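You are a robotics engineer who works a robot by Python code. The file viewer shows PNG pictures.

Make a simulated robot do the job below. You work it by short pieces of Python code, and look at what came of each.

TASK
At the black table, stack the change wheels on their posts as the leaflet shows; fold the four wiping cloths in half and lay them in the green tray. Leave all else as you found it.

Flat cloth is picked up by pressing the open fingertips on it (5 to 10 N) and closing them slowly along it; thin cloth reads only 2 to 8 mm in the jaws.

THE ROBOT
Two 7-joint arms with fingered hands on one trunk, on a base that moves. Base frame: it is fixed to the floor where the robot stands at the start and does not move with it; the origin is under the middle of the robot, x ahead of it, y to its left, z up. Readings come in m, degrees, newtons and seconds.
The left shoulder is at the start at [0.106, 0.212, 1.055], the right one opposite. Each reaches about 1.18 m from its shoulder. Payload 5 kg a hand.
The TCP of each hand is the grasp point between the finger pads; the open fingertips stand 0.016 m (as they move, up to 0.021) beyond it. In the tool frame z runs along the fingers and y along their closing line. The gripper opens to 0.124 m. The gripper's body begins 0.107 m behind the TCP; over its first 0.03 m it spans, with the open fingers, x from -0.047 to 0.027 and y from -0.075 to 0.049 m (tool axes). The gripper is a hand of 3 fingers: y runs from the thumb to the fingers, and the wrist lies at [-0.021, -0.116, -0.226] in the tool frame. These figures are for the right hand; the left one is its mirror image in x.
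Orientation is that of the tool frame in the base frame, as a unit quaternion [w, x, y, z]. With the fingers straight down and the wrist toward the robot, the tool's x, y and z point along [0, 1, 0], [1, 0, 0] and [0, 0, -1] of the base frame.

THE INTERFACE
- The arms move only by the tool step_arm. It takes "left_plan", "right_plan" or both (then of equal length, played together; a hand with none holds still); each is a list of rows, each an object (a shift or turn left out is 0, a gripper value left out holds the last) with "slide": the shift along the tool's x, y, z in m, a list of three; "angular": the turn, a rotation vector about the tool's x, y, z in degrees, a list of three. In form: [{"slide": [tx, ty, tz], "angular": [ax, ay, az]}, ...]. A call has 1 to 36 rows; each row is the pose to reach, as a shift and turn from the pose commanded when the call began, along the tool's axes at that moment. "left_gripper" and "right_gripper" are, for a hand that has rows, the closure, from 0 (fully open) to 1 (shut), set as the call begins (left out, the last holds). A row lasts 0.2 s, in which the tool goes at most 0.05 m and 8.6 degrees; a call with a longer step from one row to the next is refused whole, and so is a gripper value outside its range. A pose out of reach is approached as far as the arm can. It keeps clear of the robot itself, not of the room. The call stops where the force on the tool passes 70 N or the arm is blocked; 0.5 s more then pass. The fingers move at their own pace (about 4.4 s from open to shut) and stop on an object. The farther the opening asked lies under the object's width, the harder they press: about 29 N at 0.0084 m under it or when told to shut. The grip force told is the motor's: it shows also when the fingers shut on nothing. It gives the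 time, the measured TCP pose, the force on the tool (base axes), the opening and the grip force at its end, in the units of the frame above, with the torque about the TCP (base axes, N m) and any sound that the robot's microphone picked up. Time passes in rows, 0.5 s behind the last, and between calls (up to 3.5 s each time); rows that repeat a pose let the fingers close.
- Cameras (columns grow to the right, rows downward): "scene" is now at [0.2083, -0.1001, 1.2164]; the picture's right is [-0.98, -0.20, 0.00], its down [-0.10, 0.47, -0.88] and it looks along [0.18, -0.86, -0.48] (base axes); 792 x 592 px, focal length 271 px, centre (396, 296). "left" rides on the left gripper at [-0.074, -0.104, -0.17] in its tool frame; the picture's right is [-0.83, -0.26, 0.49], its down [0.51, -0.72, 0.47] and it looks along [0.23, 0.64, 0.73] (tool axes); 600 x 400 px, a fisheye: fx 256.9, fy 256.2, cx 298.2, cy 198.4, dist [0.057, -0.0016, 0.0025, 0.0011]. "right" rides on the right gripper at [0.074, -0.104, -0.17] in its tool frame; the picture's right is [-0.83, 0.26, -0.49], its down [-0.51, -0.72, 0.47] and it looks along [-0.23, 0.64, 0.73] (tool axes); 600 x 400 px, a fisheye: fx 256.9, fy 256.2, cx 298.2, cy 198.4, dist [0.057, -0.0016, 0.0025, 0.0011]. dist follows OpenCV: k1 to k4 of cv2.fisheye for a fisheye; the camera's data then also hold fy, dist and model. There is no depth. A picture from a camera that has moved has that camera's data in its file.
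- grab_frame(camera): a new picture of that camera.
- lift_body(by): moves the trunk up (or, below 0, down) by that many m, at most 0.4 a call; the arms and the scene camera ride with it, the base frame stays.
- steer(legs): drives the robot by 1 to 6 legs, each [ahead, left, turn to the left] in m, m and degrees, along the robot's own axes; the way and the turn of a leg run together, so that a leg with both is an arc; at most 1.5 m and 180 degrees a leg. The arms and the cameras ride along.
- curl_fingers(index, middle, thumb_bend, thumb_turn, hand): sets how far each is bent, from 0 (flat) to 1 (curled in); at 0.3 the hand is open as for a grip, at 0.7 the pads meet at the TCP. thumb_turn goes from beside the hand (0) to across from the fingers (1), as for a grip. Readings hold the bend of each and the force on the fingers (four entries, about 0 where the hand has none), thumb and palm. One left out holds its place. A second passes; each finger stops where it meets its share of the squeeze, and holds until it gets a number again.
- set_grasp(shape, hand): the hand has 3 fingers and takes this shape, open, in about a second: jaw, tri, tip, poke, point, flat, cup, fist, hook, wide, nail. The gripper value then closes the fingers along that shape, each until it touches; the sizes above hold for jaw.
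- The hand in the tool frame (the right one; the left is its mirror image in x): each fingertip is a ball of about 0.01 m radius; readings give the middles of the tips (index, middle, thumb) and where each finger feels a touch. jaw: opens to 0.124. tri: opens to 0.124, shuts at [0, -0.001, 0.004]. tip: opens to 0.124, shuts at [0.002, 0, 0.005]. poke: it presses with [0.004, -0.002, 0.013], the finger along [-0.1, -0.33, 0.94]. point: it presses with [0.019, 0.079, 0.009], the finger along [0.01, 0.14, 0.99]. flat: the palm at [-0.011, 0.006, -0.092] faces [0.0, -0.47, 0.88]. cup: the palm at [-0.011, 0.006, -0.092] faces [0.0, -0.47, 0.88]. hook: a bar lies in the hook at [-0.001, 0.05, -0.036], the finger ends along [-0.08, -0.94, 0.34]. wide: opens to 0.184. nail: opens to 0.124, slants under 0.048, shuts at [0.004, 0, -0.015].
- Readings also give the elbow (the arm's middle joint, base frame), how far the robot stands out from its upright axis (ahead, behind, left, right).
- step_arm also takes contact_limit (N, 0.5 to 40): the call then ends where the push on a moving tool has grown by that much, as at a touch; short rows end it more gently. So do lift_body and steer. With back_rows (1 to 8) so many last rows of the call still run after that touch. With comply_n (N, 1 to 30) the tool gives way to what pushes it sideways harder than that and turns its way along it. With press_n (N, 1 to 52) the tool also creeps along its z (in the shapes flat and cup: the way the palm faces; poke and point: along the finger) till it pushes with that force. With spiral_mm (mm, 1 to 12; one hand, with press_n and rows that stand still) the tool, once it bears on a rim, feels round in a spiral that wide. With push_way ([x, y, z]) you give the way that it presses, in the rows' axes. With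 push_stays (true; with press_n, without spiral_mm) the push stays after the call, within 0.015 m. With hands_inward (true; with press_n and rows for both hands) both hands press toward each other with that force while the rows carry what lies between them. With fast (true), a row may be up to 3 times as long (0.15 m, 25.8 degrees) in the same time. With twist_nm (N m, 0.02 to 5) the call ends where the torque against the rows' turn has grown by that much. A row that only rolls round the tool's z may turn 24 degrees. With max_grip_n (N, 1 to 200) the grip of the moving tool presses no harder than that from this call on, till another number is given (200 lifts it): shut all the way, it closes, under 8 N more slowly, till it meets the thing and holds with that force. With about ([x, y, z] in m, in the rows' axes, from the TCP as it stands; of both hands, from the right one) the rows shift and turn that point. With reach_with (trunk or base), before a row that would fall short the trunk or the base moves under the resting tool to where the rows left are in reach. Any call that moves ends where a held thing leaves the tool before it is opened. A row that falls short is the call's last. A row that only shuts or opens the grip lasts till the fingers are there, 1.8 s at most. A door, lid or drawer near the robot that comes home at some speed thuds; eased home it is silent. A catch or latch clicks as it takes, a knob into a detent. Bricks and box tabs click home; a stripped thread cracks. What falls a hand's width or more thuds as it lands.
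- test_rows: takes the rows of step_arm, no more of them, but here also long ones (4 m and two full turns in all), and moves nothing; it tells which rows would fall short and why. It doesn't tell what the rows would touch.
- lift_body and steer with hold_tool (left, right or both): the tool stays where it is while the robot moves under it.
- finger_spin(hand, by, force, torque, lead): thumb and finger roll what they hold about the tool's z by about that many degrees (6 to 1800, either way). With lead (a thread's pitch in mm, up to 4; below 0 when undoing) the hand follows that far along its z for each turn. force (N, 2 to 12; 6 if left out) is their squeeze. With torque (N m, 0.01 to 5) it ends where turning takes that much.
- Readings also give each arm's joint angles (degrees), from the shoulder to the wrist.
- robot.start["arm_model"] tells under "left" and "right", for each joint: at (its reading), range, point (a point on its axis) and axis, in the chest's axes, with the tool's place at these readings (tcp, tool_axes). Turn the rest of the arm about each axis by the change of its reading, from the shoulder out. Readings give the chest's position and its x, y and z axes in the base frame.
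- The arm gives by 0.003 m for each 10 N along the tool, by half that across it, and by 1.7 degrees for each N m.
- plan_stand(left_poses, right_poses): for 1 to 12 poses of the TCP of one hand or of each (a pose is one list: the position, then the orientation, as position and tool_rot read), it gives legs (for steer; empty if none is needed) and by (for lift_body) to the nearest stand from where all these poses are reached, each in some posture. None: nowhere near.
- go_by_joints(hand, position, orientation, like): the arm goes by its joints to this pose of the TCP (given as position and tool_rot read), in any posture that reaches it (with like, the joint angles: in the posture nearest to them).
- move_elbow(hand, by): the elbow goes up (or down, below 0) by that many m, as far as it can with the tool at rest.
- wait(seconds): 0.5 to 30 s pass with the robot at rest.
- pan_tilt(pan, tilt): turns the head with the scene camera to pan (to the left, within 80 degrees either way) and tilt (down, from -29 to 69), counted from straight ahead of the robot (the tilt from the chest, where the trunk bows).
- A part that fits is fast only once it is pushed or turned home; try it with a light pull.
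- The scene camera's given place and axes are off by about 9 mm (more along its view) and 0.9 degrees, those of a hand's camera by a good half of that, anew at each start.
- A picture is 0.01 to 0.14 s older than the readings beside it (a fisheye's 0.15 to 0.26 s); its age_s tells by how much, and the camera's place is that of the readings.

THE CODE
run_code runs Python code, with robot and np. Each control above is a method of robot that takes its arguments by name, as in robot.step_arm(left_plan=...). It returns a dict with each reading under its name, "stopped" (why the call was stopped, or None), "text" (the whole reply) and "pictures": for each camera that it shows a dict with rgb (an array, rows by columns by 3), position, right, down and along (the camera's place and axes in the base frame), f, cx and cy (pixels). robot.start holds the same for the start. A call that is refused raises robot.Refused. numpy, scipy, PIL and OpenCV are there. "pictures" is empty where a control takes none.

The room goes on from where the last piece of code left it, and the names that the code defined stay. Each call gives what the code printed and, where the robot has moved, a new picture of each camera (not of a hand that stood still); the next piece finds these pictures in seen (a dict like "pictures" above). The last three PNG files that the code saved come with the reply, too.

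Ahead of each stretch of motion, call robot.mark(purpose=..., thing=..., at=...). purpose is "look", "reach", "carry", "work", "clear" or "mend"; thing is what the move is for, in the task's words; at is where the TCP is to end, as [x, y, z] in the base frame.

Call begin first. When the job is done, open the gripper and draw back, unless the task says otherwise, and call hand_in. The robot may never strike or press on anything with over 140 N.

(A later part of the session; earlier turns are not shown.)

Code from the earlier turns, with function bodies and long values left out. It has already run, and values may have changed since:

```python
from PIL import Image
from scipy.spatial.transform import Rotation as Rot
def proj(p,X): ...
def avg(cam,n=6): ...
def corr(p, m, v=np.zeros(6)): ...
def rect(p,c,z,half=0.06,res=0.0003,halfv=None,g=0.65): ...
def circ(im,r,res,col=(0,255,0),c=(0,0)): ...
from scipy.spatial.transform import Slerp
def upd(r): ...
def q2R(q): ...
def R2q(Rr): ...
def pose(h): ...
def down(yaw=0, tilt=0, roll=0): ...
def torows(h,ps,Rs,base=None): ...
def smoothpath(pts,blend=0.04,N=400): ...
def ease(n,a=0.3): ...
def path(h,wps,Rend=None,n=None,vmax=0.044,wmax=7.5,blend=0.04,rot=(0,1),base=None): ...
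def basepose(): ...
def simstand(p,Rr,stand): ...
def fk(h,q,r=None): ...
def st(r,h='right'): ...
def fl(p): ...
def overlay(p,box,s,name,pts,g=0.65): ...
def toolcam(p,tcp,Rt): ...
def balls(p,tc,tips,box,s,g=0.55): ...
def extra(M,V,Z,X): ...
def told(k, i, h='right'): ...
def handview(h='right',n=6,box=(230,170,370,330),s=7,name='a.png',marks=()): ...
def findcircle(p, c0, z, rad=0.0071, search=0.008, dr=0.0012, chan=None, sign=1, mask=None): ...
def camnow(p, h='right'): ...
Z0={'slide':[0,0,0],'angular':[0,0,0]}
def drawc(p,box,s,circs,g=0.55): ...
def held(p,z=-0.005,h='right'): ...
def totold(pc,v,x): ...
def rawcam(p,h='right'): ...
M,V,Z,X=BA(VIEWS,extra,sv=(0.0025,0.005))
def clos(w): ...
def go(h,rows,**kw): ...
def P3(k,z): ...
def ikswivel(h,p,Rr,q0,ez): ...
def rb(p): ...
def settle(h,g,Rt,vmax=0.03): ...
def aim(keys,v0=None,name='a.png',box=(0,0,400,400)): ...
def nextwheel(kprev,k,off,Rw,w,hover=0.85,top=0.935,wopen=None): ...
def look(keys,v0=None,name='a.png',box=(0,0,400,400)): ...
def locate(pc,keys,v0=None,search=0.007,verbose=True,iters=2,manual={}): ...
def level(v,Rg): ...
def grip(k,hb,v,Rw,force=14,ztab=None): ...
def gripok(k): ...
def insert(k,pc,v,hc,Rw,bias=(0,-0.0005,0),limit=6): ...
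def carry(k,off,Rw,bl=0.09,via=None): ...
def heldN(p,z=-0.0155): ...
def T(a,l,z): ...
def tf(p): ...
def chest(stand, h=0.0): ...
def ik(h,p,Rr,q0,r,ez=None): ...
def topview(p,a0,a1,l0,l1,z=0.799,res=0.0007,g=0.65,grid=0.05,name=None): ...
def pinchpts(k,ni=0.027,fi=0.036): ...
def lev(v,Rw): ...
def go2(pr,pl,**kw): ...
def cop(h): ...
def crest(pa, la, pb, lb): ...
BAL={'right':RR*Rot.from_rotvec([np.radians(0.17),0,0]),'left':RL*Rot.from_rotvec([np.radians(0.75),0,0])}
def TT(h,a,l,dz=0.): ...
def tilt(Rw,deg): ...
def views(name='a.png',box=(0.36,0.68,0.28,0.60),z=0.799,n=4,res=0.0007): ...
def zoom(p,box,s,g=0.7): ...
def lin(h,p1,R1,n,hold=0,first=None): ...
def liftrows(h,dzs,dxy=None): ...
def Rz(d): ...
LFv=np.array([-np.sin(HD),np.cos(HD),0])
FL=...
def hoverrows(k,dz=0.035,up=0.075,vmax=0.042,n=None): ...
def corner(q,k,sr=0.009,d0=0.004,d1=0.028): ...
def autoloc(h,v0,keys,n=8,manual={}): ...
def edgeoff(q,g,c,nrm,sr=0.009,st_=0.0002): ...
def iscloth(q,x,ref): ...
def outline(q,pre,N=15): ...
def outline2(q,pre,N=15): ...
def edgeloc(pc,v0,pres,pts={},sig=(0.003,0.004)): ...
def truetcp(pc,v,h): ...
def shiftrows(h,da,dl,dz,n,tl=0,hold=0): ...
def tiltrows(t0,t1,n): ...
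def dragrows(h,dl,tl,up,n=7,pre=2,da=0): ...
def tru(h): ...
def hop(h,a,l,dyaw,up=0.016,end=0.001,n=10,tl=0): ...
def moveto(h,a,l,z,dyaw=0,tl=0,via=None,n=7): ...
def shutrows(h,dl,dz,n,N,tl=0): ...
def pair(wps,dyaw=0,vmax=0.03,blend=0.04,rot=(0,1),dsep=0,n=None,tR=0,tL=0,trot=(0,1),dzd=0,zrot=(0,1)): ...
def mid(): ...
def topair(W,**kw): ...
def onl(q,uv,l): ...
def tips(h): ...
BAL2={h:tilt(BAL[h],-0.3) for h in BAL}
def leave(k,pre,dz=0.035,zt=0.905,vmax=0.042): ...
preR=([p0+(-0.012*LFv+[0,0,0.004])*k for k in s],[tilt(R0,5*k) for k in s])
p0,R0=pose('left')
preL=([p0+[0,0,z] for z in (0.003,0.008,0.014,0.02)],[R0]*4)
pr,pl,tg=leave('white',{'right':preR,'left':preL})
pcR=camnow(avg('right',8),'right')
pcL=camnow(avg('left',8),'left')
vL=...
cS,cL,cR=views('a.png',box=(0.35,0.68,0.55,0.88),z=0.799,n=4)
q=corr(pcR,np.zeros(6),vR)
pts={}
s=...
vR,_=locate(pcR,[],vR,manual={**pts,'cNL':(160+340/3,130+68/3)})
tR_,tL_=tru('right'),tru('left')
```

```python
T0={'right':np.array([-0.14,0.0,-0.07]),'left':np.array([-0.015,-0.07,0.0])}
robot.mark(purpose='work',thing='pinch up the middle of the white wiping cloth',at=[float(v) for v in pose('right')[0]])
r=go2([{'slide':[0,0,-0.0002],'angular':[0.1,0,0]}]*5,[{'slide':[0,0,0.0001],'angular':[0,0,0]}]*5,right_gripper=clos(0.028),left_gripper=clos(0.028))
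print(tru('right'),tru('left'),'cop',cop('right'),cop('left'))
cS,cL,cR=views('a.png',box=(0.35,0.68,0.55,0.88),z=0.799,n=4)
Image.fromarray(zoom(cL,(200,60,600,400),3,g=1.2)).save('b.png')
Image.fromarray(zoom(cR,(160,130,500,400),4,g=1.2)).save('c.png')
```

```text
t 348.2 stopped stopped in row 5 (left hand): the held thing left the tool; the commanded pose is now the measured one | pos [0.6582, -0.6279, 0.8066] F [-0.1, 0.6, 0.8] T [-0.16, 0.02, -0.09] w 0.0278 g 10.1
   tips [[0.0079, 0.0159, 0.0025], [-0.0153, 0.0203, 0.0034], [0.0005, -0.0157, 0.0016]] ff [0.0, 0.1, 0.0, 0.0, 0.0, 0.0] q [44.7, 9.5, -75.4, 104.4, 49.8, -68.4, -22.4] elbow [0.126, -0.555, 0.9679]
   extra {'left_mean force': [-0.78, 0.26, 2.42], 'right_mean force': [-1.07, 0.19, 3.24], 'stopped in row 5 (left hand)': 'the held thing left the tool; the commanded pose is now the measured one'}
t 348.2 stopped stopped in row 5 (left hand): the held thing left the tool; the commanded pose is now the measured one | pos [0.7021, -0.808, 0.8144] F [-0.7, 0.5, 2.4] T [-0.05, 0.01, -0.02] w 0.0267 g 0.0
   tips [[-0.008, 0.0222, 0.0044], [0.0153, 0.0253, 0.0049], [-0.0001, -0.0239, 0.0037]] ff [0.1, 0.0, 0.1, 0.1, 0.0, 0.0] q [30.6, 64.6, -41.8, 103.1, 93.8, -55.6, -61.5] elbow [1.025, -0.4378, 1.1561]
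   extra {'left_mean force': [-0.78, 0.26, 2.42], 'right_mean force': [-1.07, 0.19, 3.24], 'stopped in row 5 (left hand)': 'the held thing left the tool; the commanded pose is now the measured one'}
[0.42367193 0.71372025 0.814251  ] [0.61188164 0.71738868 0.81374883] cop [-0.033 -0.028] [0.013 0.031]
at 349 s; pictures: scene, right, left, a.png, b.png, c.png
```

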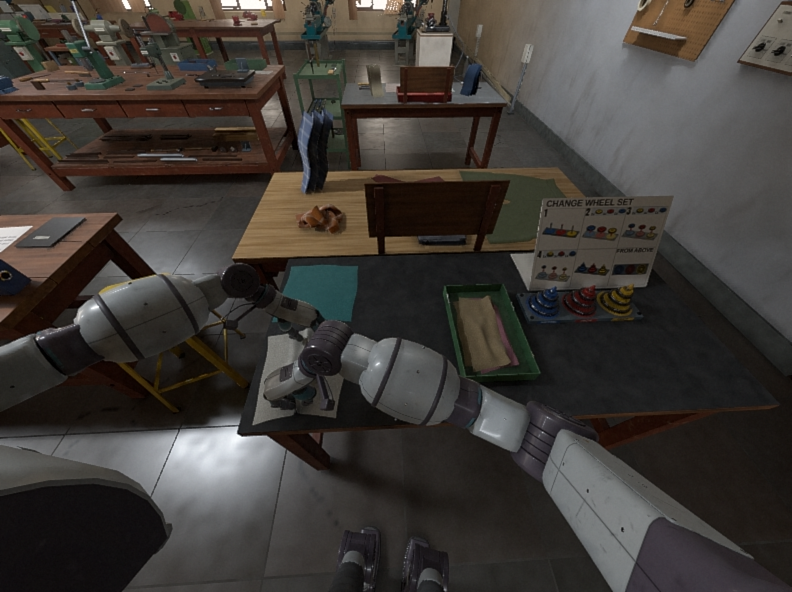

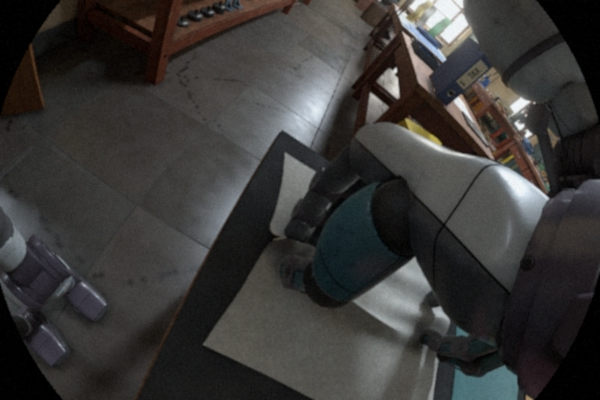

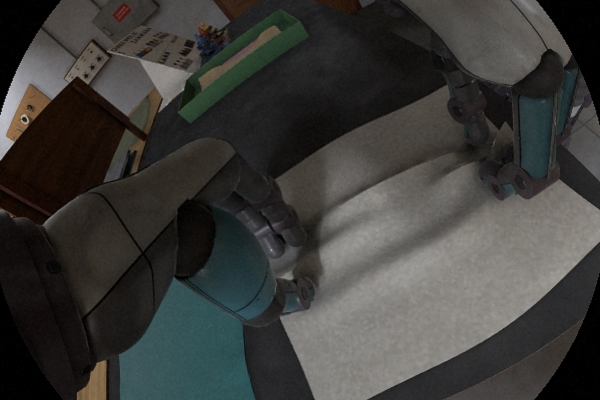

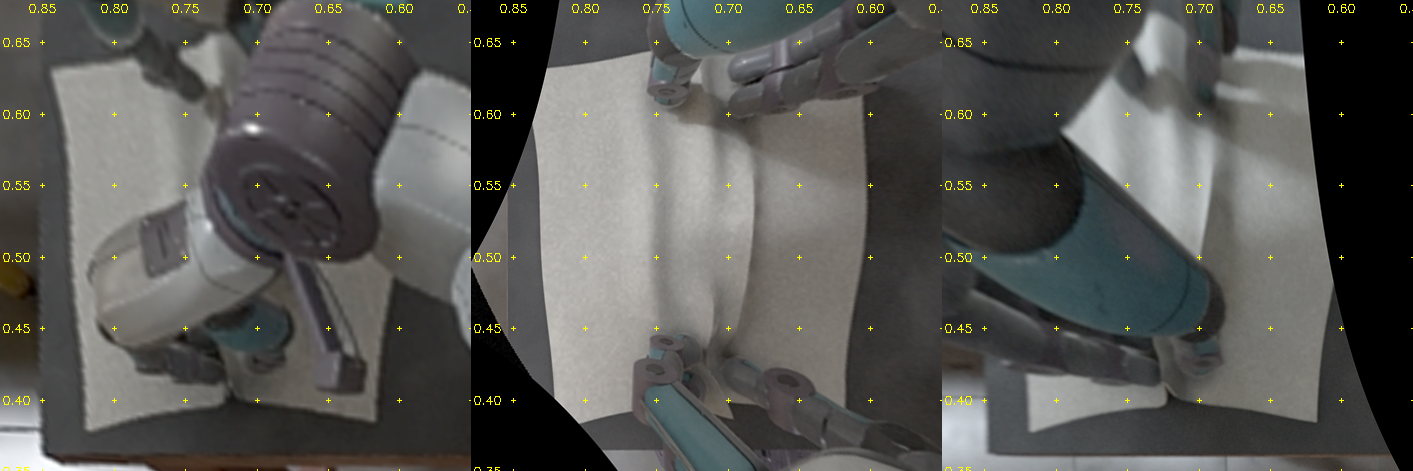

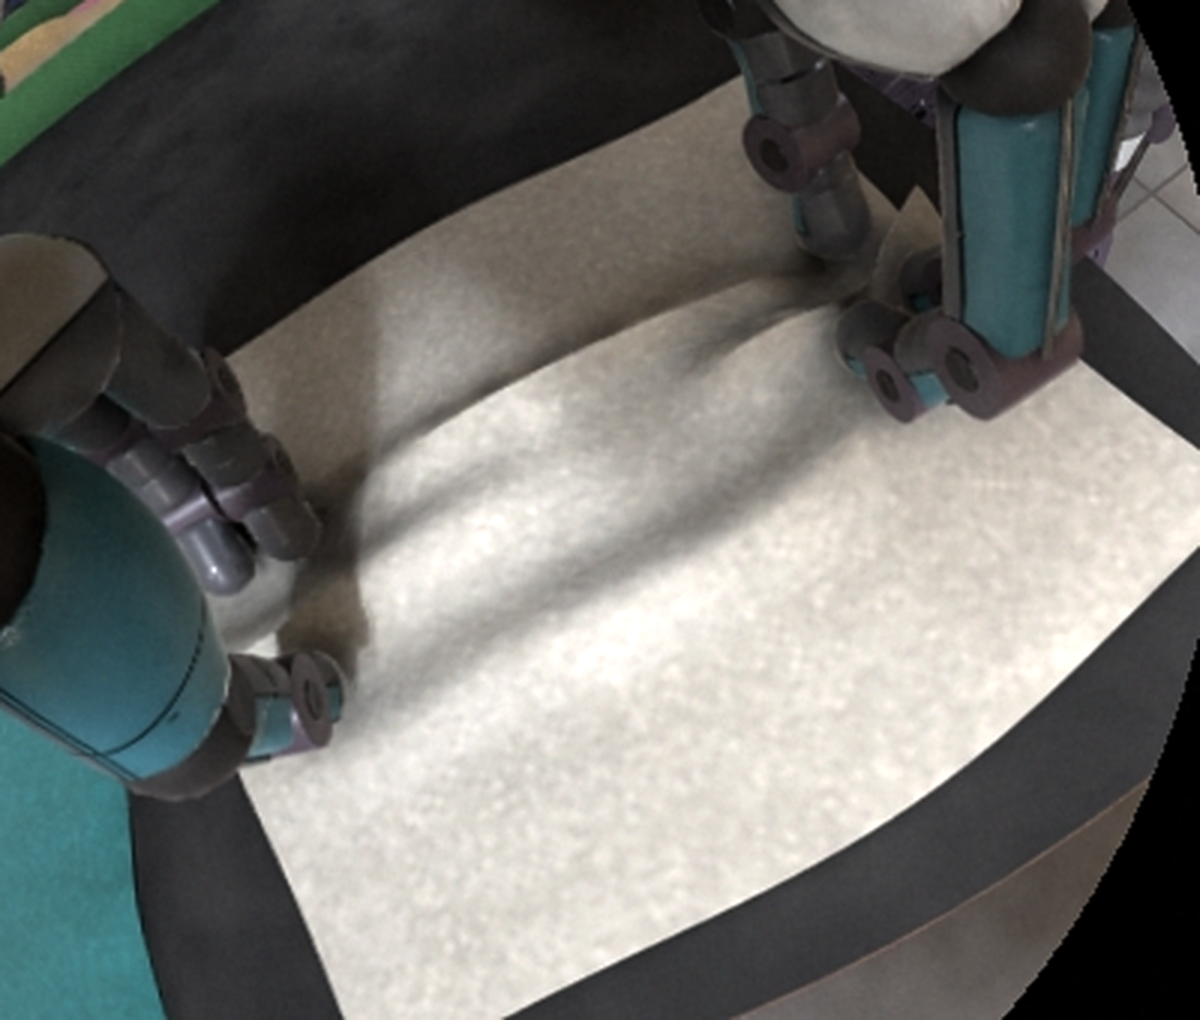

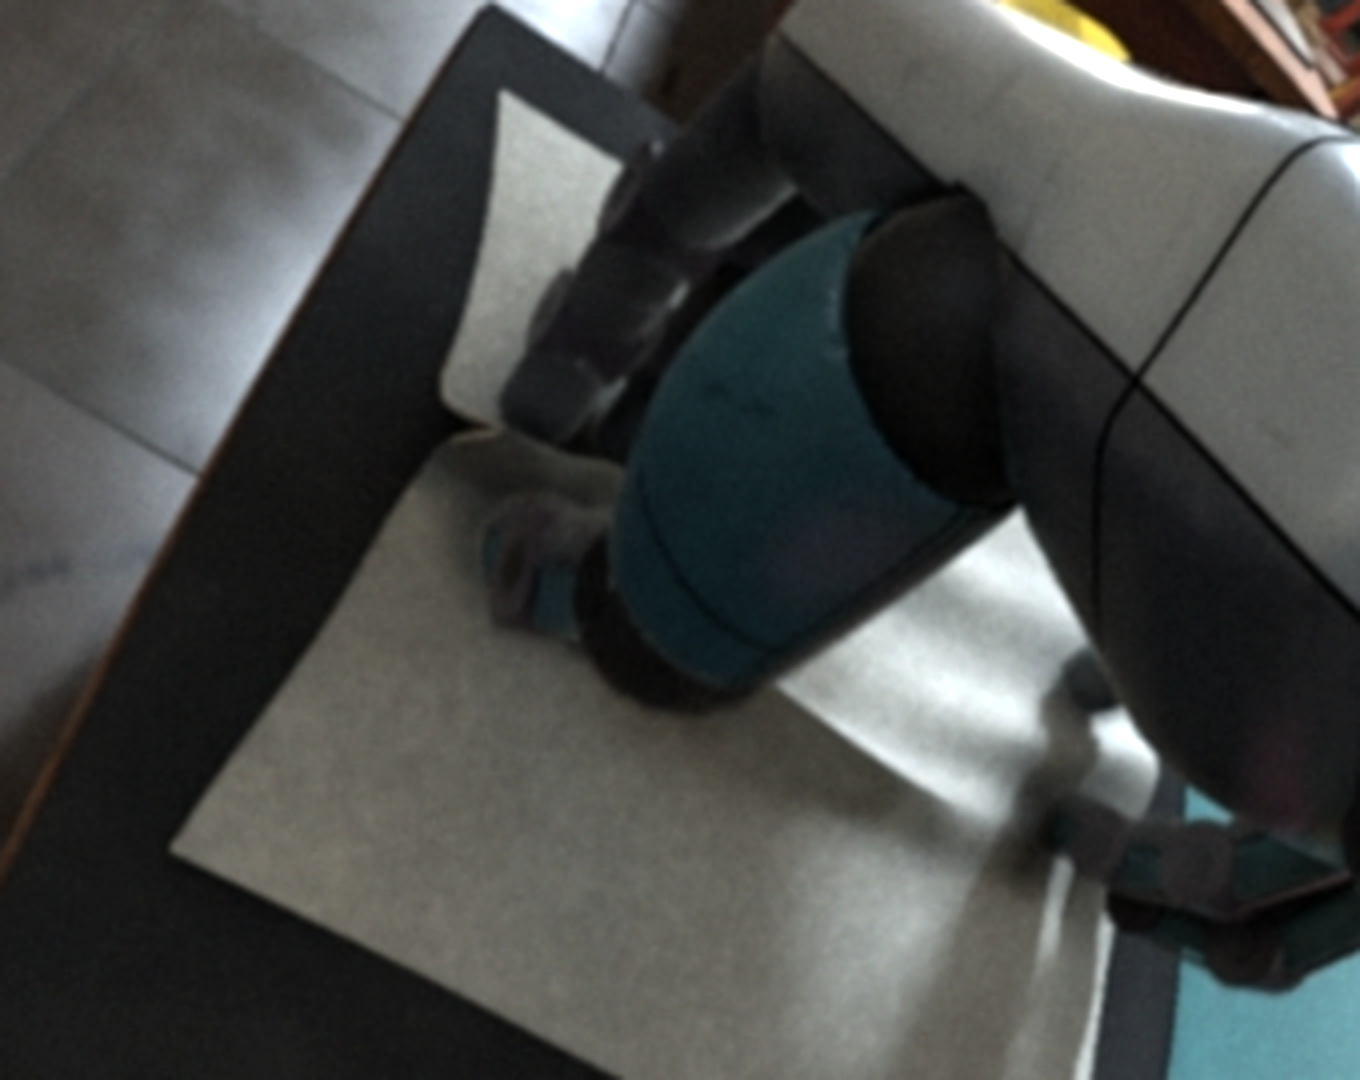

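```python
cS,cL,cR=views('a.png',box=(0.35,0.68,0.55,0.88),z=0.799,n=4)
Image.fromarray(np.hstack([zoom(cL,(250,200,370,330),6,g=1),zoom(cL,(430,90,550,220),6,g=1)])).save('b.png')
Image.fromarray(np.hstack([zoom(cR,(240,180,360,310),6,g=1),zoom(cR,(370,260,490,390),6,g=1)])).save('c.png')
```

```text
at 349 s; pictures: a.png, b.png, c.png
```

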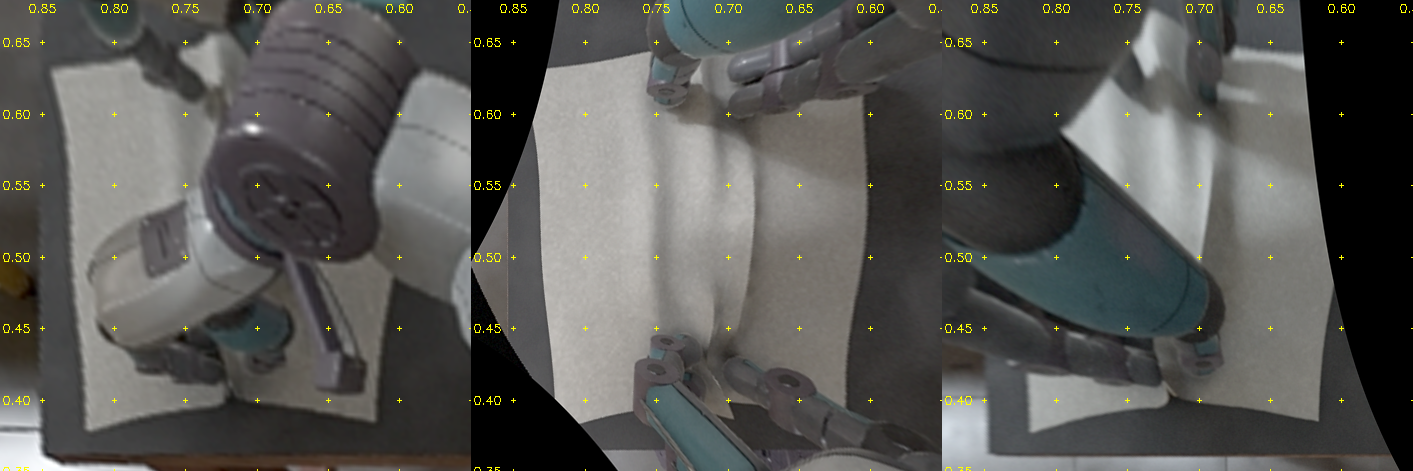

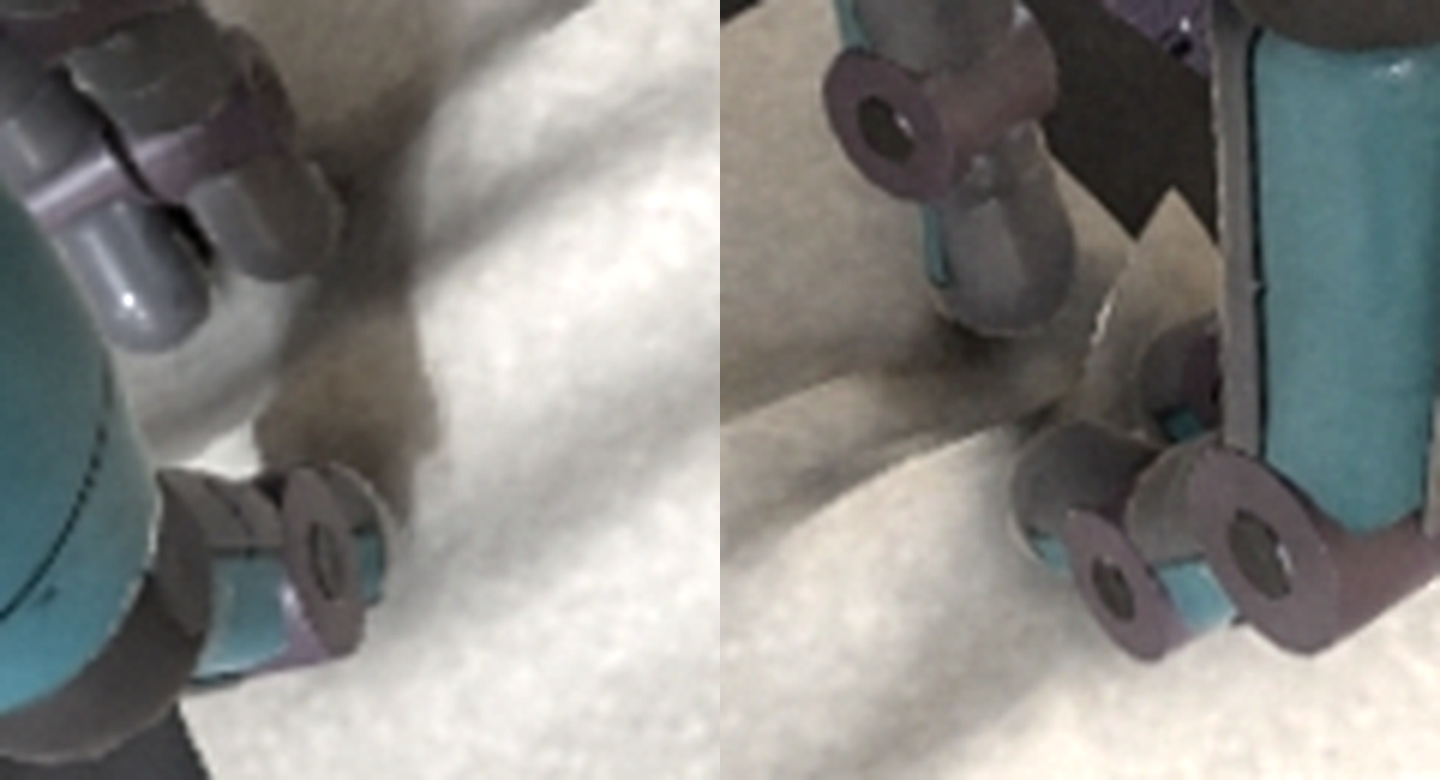

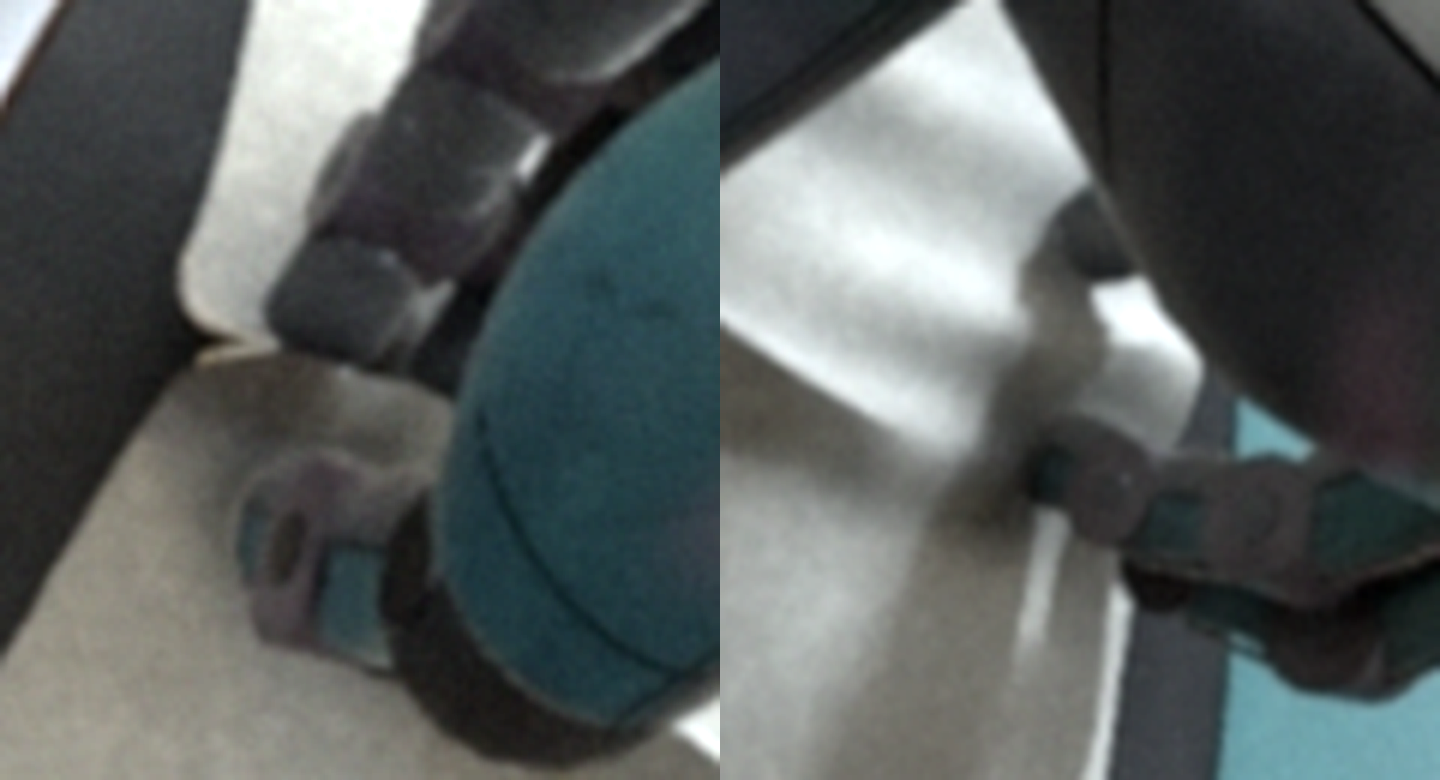

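```python
robot.mark(purpose='work',thing='pinch up the middle of the white wiping cloth',at=[float(v) for v in pose('left')[0]-0.02*LFv])
pl=dragrows('left',-0.02,-4,0.0008,n=5,pre=1); pr=dragrows('right',0.008,0,0.002,n=5,pre=1)
r=go2(pr,pl)
print(tru('right'),tru('left'),'cop',cop('right'),cop('left'))
cS,cL,cR=views('a.png',box=(0.35,0.68,0.55,0.88),z=0.799,n=4)
Image.fromarray(zoom(cL,(200,60,600,400),3,g=1.1)).save('b.png')
Image.fromarray(np.hstack([zoom(cR,(240,180,360,310),6,g=1),zoom(cR,(370,260,490,390),6,g=1)])).save('c.png')
```

```text
t 350.6 stopped None | pos [0.6665, -0.6262, 0.8091] F [-0.1, 0.5, 0.4] T [-0.12, 0.05, -0.05] w 0.0281 g 0.1
   tips [[0.0079, 0.0245, 0.0049], [-0.016, 0.024, 0.0054], [0.0004, -0.0238, 0.0023]] ff [0.0, 0.0, 0.1, 0.1, 0.0, 0.1] q [44.8, 8.5, -75.5, 103.9, 49.5, -68.6, -21.9] elbow [0.134, -0.5569, 0.9681]
   extra {'left_touch': [None, None, [-0.0033, -0.0311, 0.0178]]}
t 350.6 stopped None | pos [0.6837, -0.8105, 0.8169] F [2.5, 0.4, 3.4] T [0.04, -0.13, -0.02] w 0.0262 g 0.0
   tips [[-0.008, 0.0222, 0.0044], [0.0152, 0.0244, 0.0044], [0.0, -0.0261, 0.005]] ff [0.0, 0.1, 0.0, 0.0, 2.0, 0.1] q [29.6, 63.5, -40.7, 102.9, 96.5, -54.2, -63.5] elbow [1.021, -0.437, 1.1481]
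   extra {'left_touch': [None, None, [-0.0033, -0.0311, 0.0178]]}
[0.42326173 0.72218262 0.816751  ] [0.61157623 0.69888568 0.81634845] cop [ 0.048 -0.115] [-0.013 -0.008]
at 351 s; pictures: scene, right, left, a.png, b.png, c.png
```

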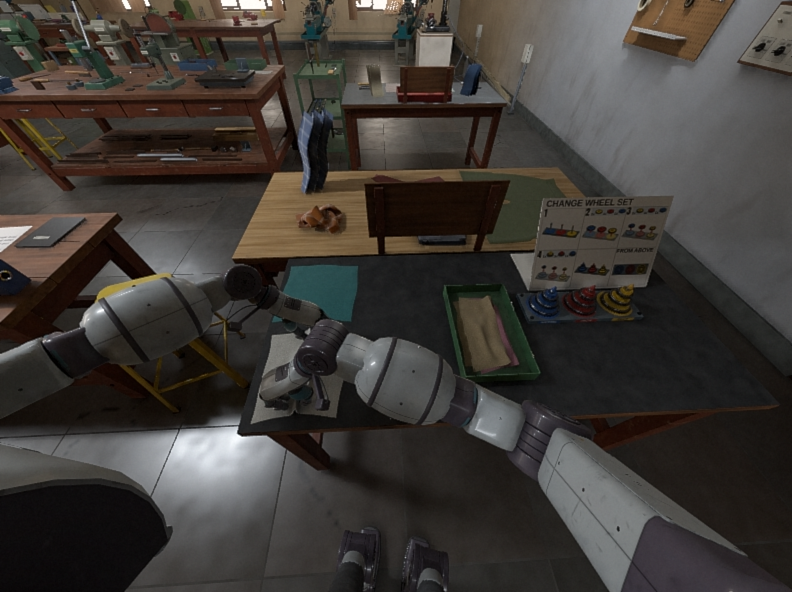

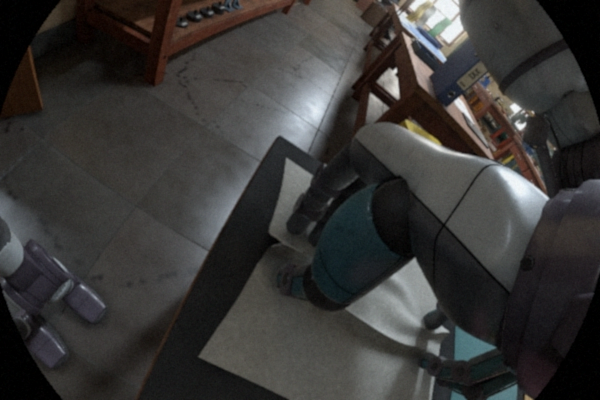

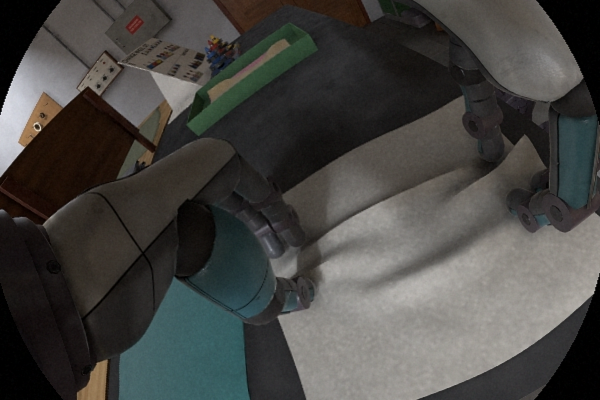

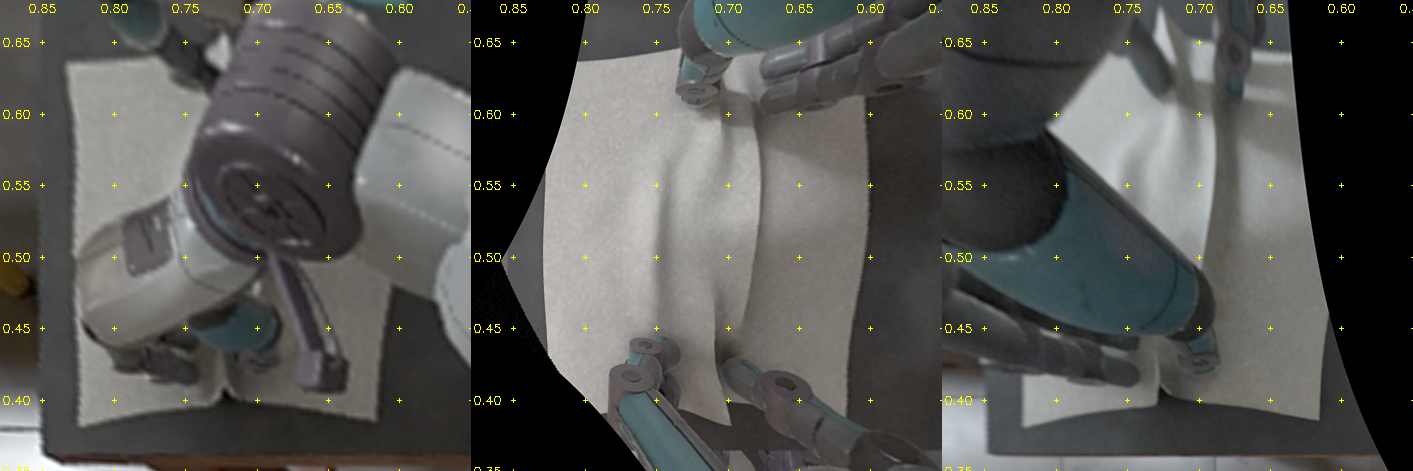

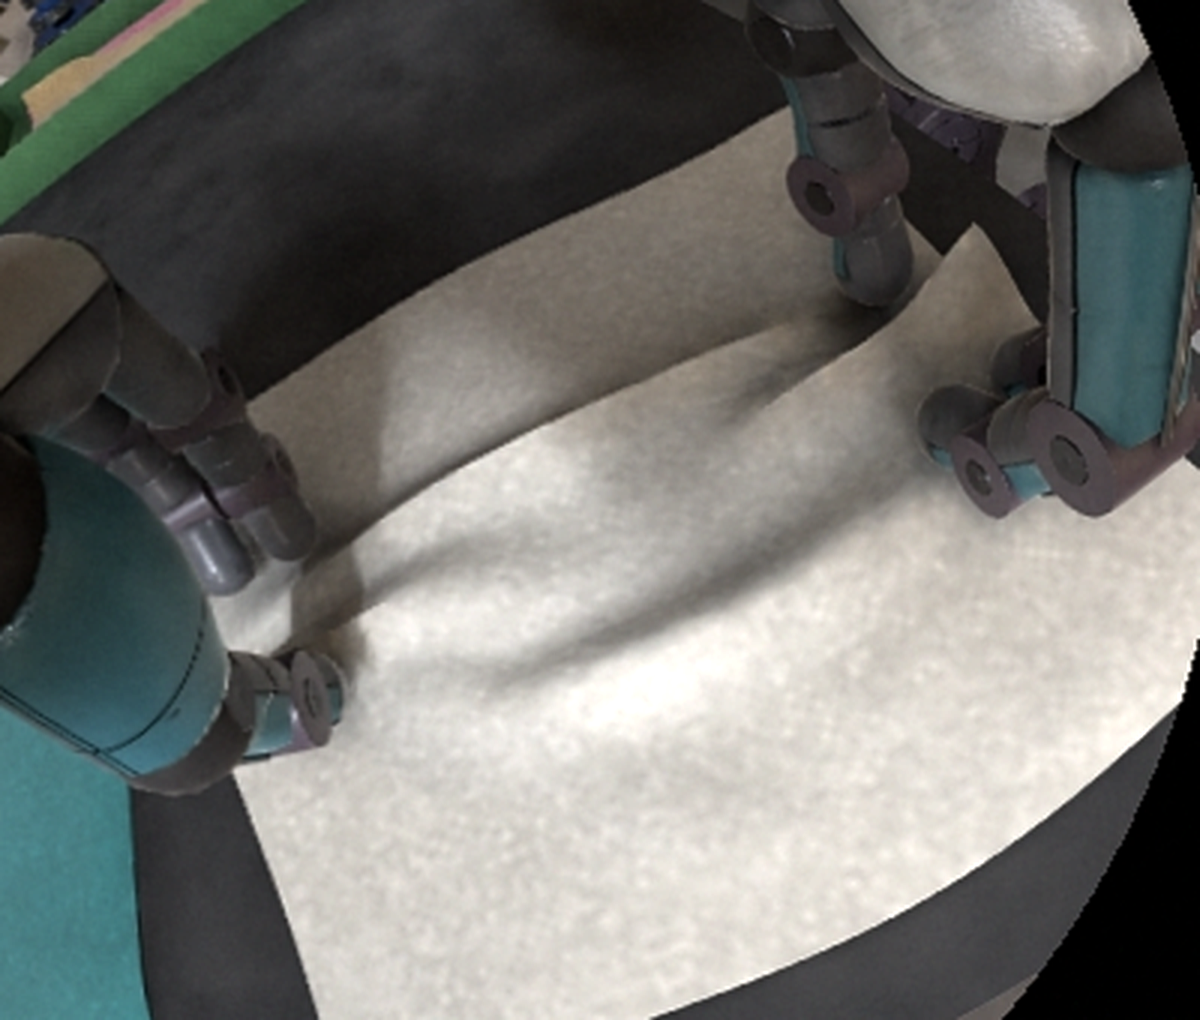

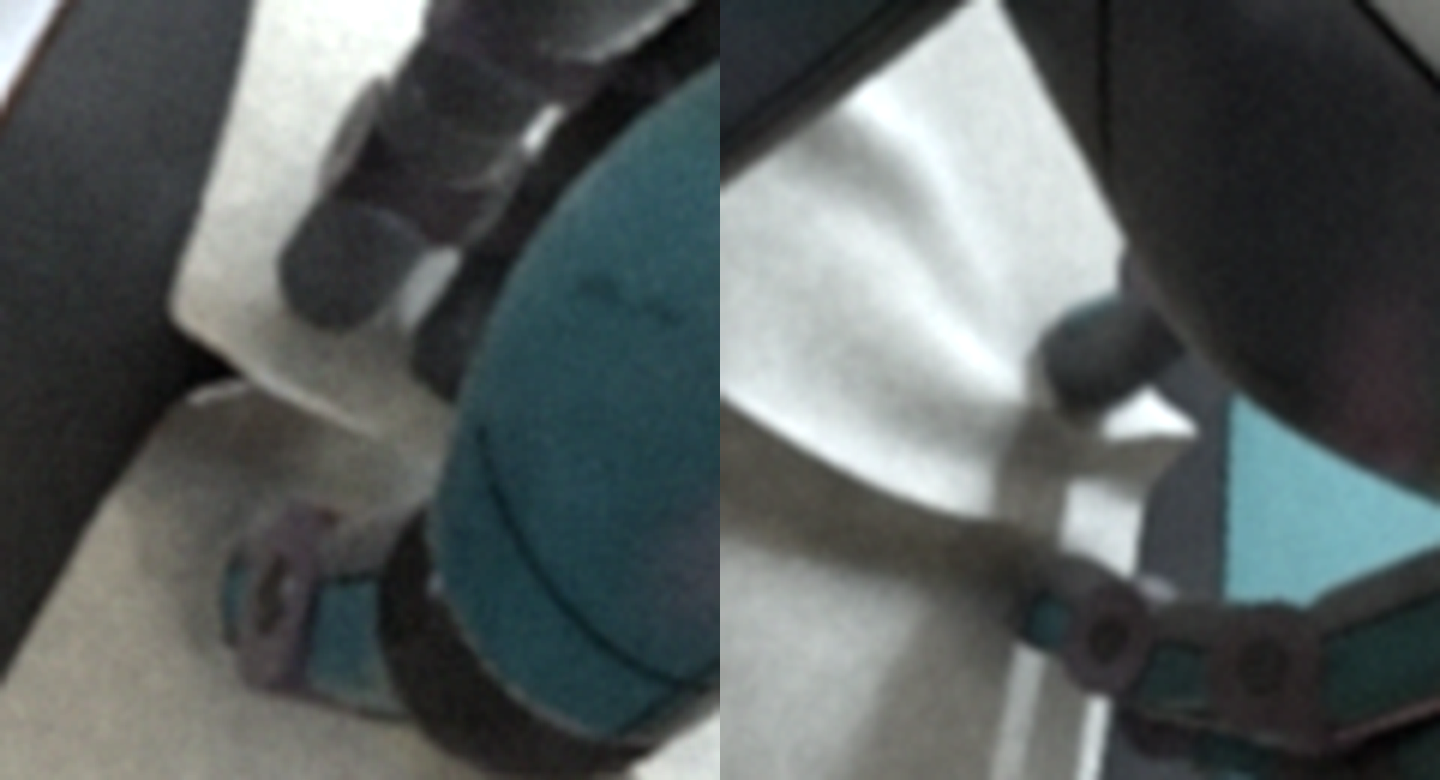

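```python
p0,R0=pose('left'); t=tru('left'); dl=0.7165-t[1]; dz=0.8138-t[2]
ps=[p0+[0,0,0.004],p0+dl*0.3*LFv+[0,0,0.007],p0+dl*0.75*LFv+[0,0,0.006],p0+dl*LFv+[0,0,0.002],p0+dl*LFv+[0,0,dz*0.6],p0+dl*LFv+[0,0,dz]]
Rs=[tilt(R0,k) for k in(0.5,2,3.5,4.8,4.8,4.8)]
robot.mark(purpose='mend',thing='centre the far pinch on the white wiping cloth',at=[float(v) for v in ps[-1]])
r=go('left',torows('left',ps,Rs)); st(r,'left')
print(tru('right'),tru('left'),'cop',cop('left'))
cS,cL,cR=views('a.png',box=(0.35,0.68,0.55,0.88),z=0.799,n=4)
Image.fromarray(np.hstack([zoom(cL,(250,200,370,330),6,g=1),zoom(cR,(370,260,490,390),6,g=1)])).save('c.png')
```

```text
t 352.2 stopped None | pos [0.6991, -0.8089, 0.8146] F [0.0, 0.1, 4.5] T [-0.03, 0.05, 0.0] w 0.0271 g 0.1
   tips [[-0.008, 0.0222, 0.0044], [0.0154, 0.0232, 0.0054], [0.0005, -0.0256, 0.0038]] ff [0.0, 0.0, 0.0, 0.0, 0.0, 0.1] q [30.9, 64.2, -42.0, 103.5, 92.2, -56.0, -60.1] elbow [1.023, -0.4401, 1.1539]
[0.42367935 0.72161201 0.816251  ] [0.61229862 0.71428391 0.81393445] cop [-0.     0.027]
at 352 s; pictures: scene, left, a.png, c.png
```

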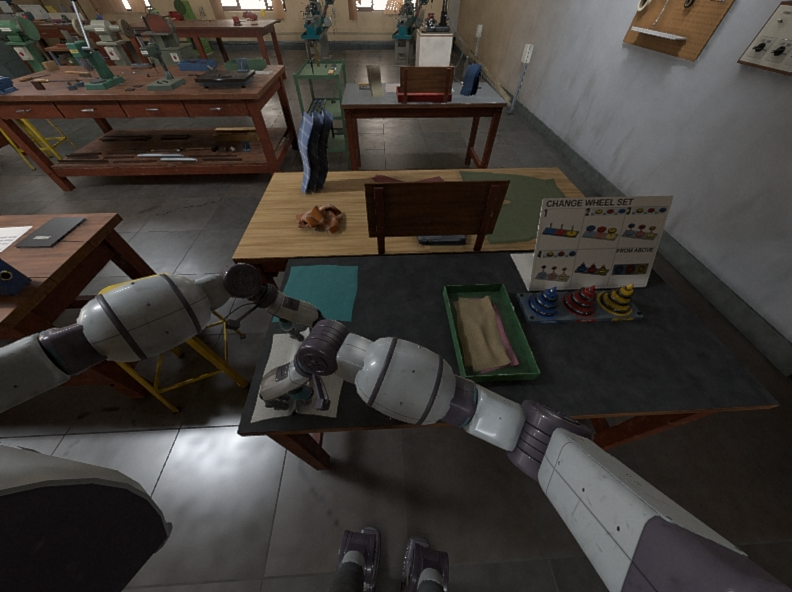

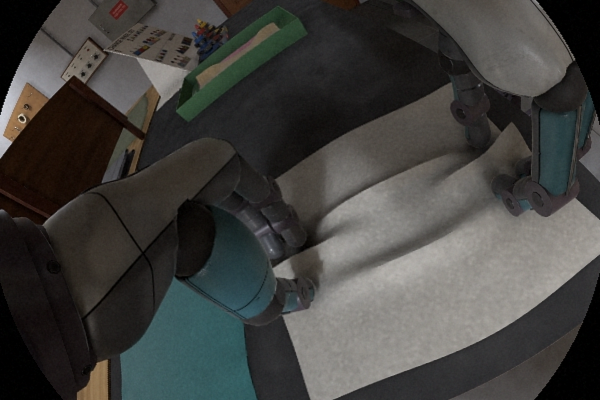

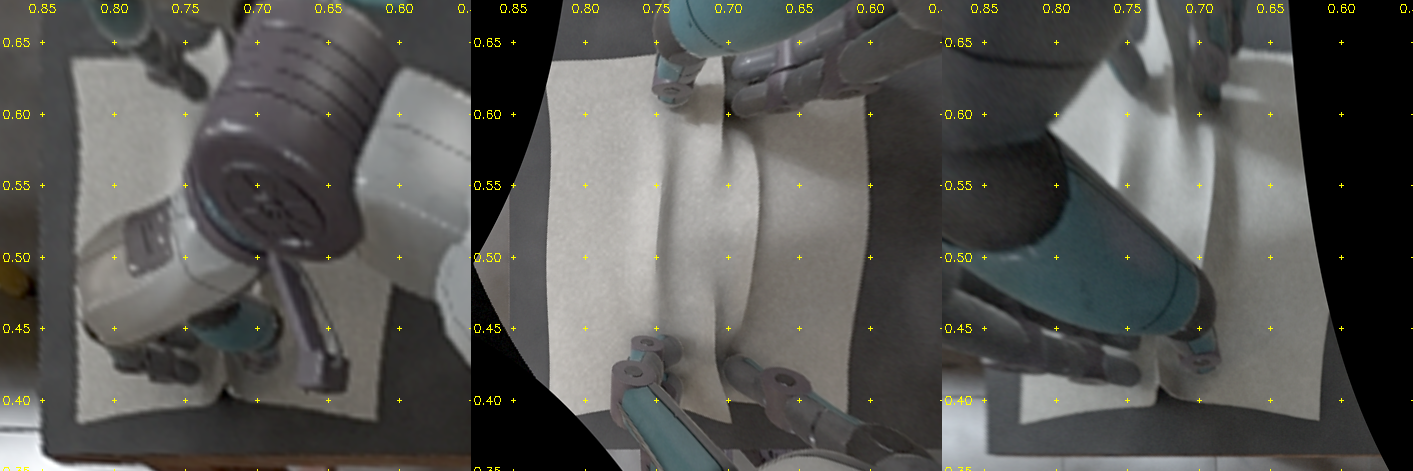

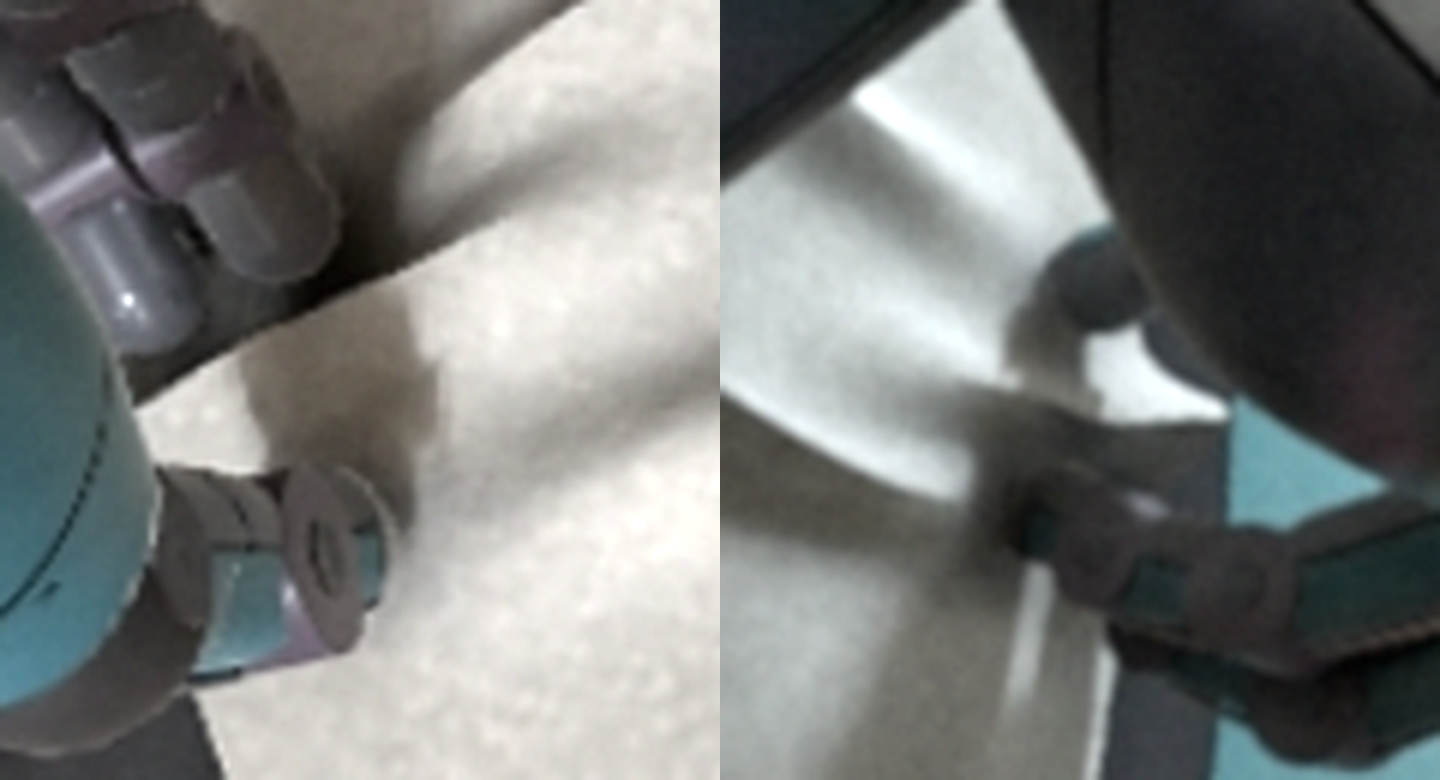

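```python
robot.mark(purpose='work',thing='pinch up the middle of the white wiping cloth',at=[float(v) for v in pose('right')[0]+0.004*LFv])
r=go2(shutrows('right',0.004,0.0,4,9),shutrows('left',0.009,0.0003,4,9,tl=-0.6),right_gripper=1.0,left_gripper=1.0,max_grip_n=12)
print(tru('right'),tru('left'))
cS,cL,cR=views('a.png',box=(0.35,0.68,0.55,0.88),z=0.799,n=4)
Image.fromarray(zoom(cL,(200,60,600,400),3,g=1.1)).save('b.png')
Image.fromarray(np.hstack([zoom(cR,(240,180,360,310),6,g=1),zoom(cR,(370,260,490,390),6,g=1)])).save('c.png')
```

```text
t 354.3 stopped None | pos [0.6704, -0.626, 0.8097] F [1.0, 0.2, 2.8] T [-0.12, 0.01, -0.06] w 0.0 g 12.0
   tips [[0.0096, 0.004, 0.0047], [-0.0152, 0.005, 0.0053], [0.0, -0.0155, 0.0051]] ff [0.1, 0.1, 0.1, 0.1, 0.0, 0.0] q [44.9, 8.1, -75.6, 103.6, 49.3, -68.6, -21.8] elbow [0.1382, -0.557, 0.968]
   extra {'left_mean force': [0.01, -0.01, 3.87], 'right_mean force': [0.32, 0.43, 2.07]}
t 354.3 stopped None | pos [0.7085, -0.807, 0.8136] F [-0.5, 0.0, 2.3] T [0.0, -0.03, -0.03] w 0.0065 g 12.3
   tips [[-0.0093, 0.0144, 0.0036], [0.0148, 0.0196, 0.0043], [-0.0003, -0.0031, 0.0017]] ff [0.2, 0.1, 0.0, 0.1, 0.1, 0.1] q [30.0, 64.9, -41.3, 102.7, 94.4, -55.9, -62.3] elbow [1.0262, -0.436, 1.1581]
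   extra {'left_mean force': [0.01, -0.01, 3.87], 'right_mean force': [0.32, 0.43, 2.07]}
[0.42366073 0.72606731 0.817351  ] [0.6118768  0.72385663 0.81294256]
at 354 s; pictures: scene, right, left, a.png, b.png, c.png
```

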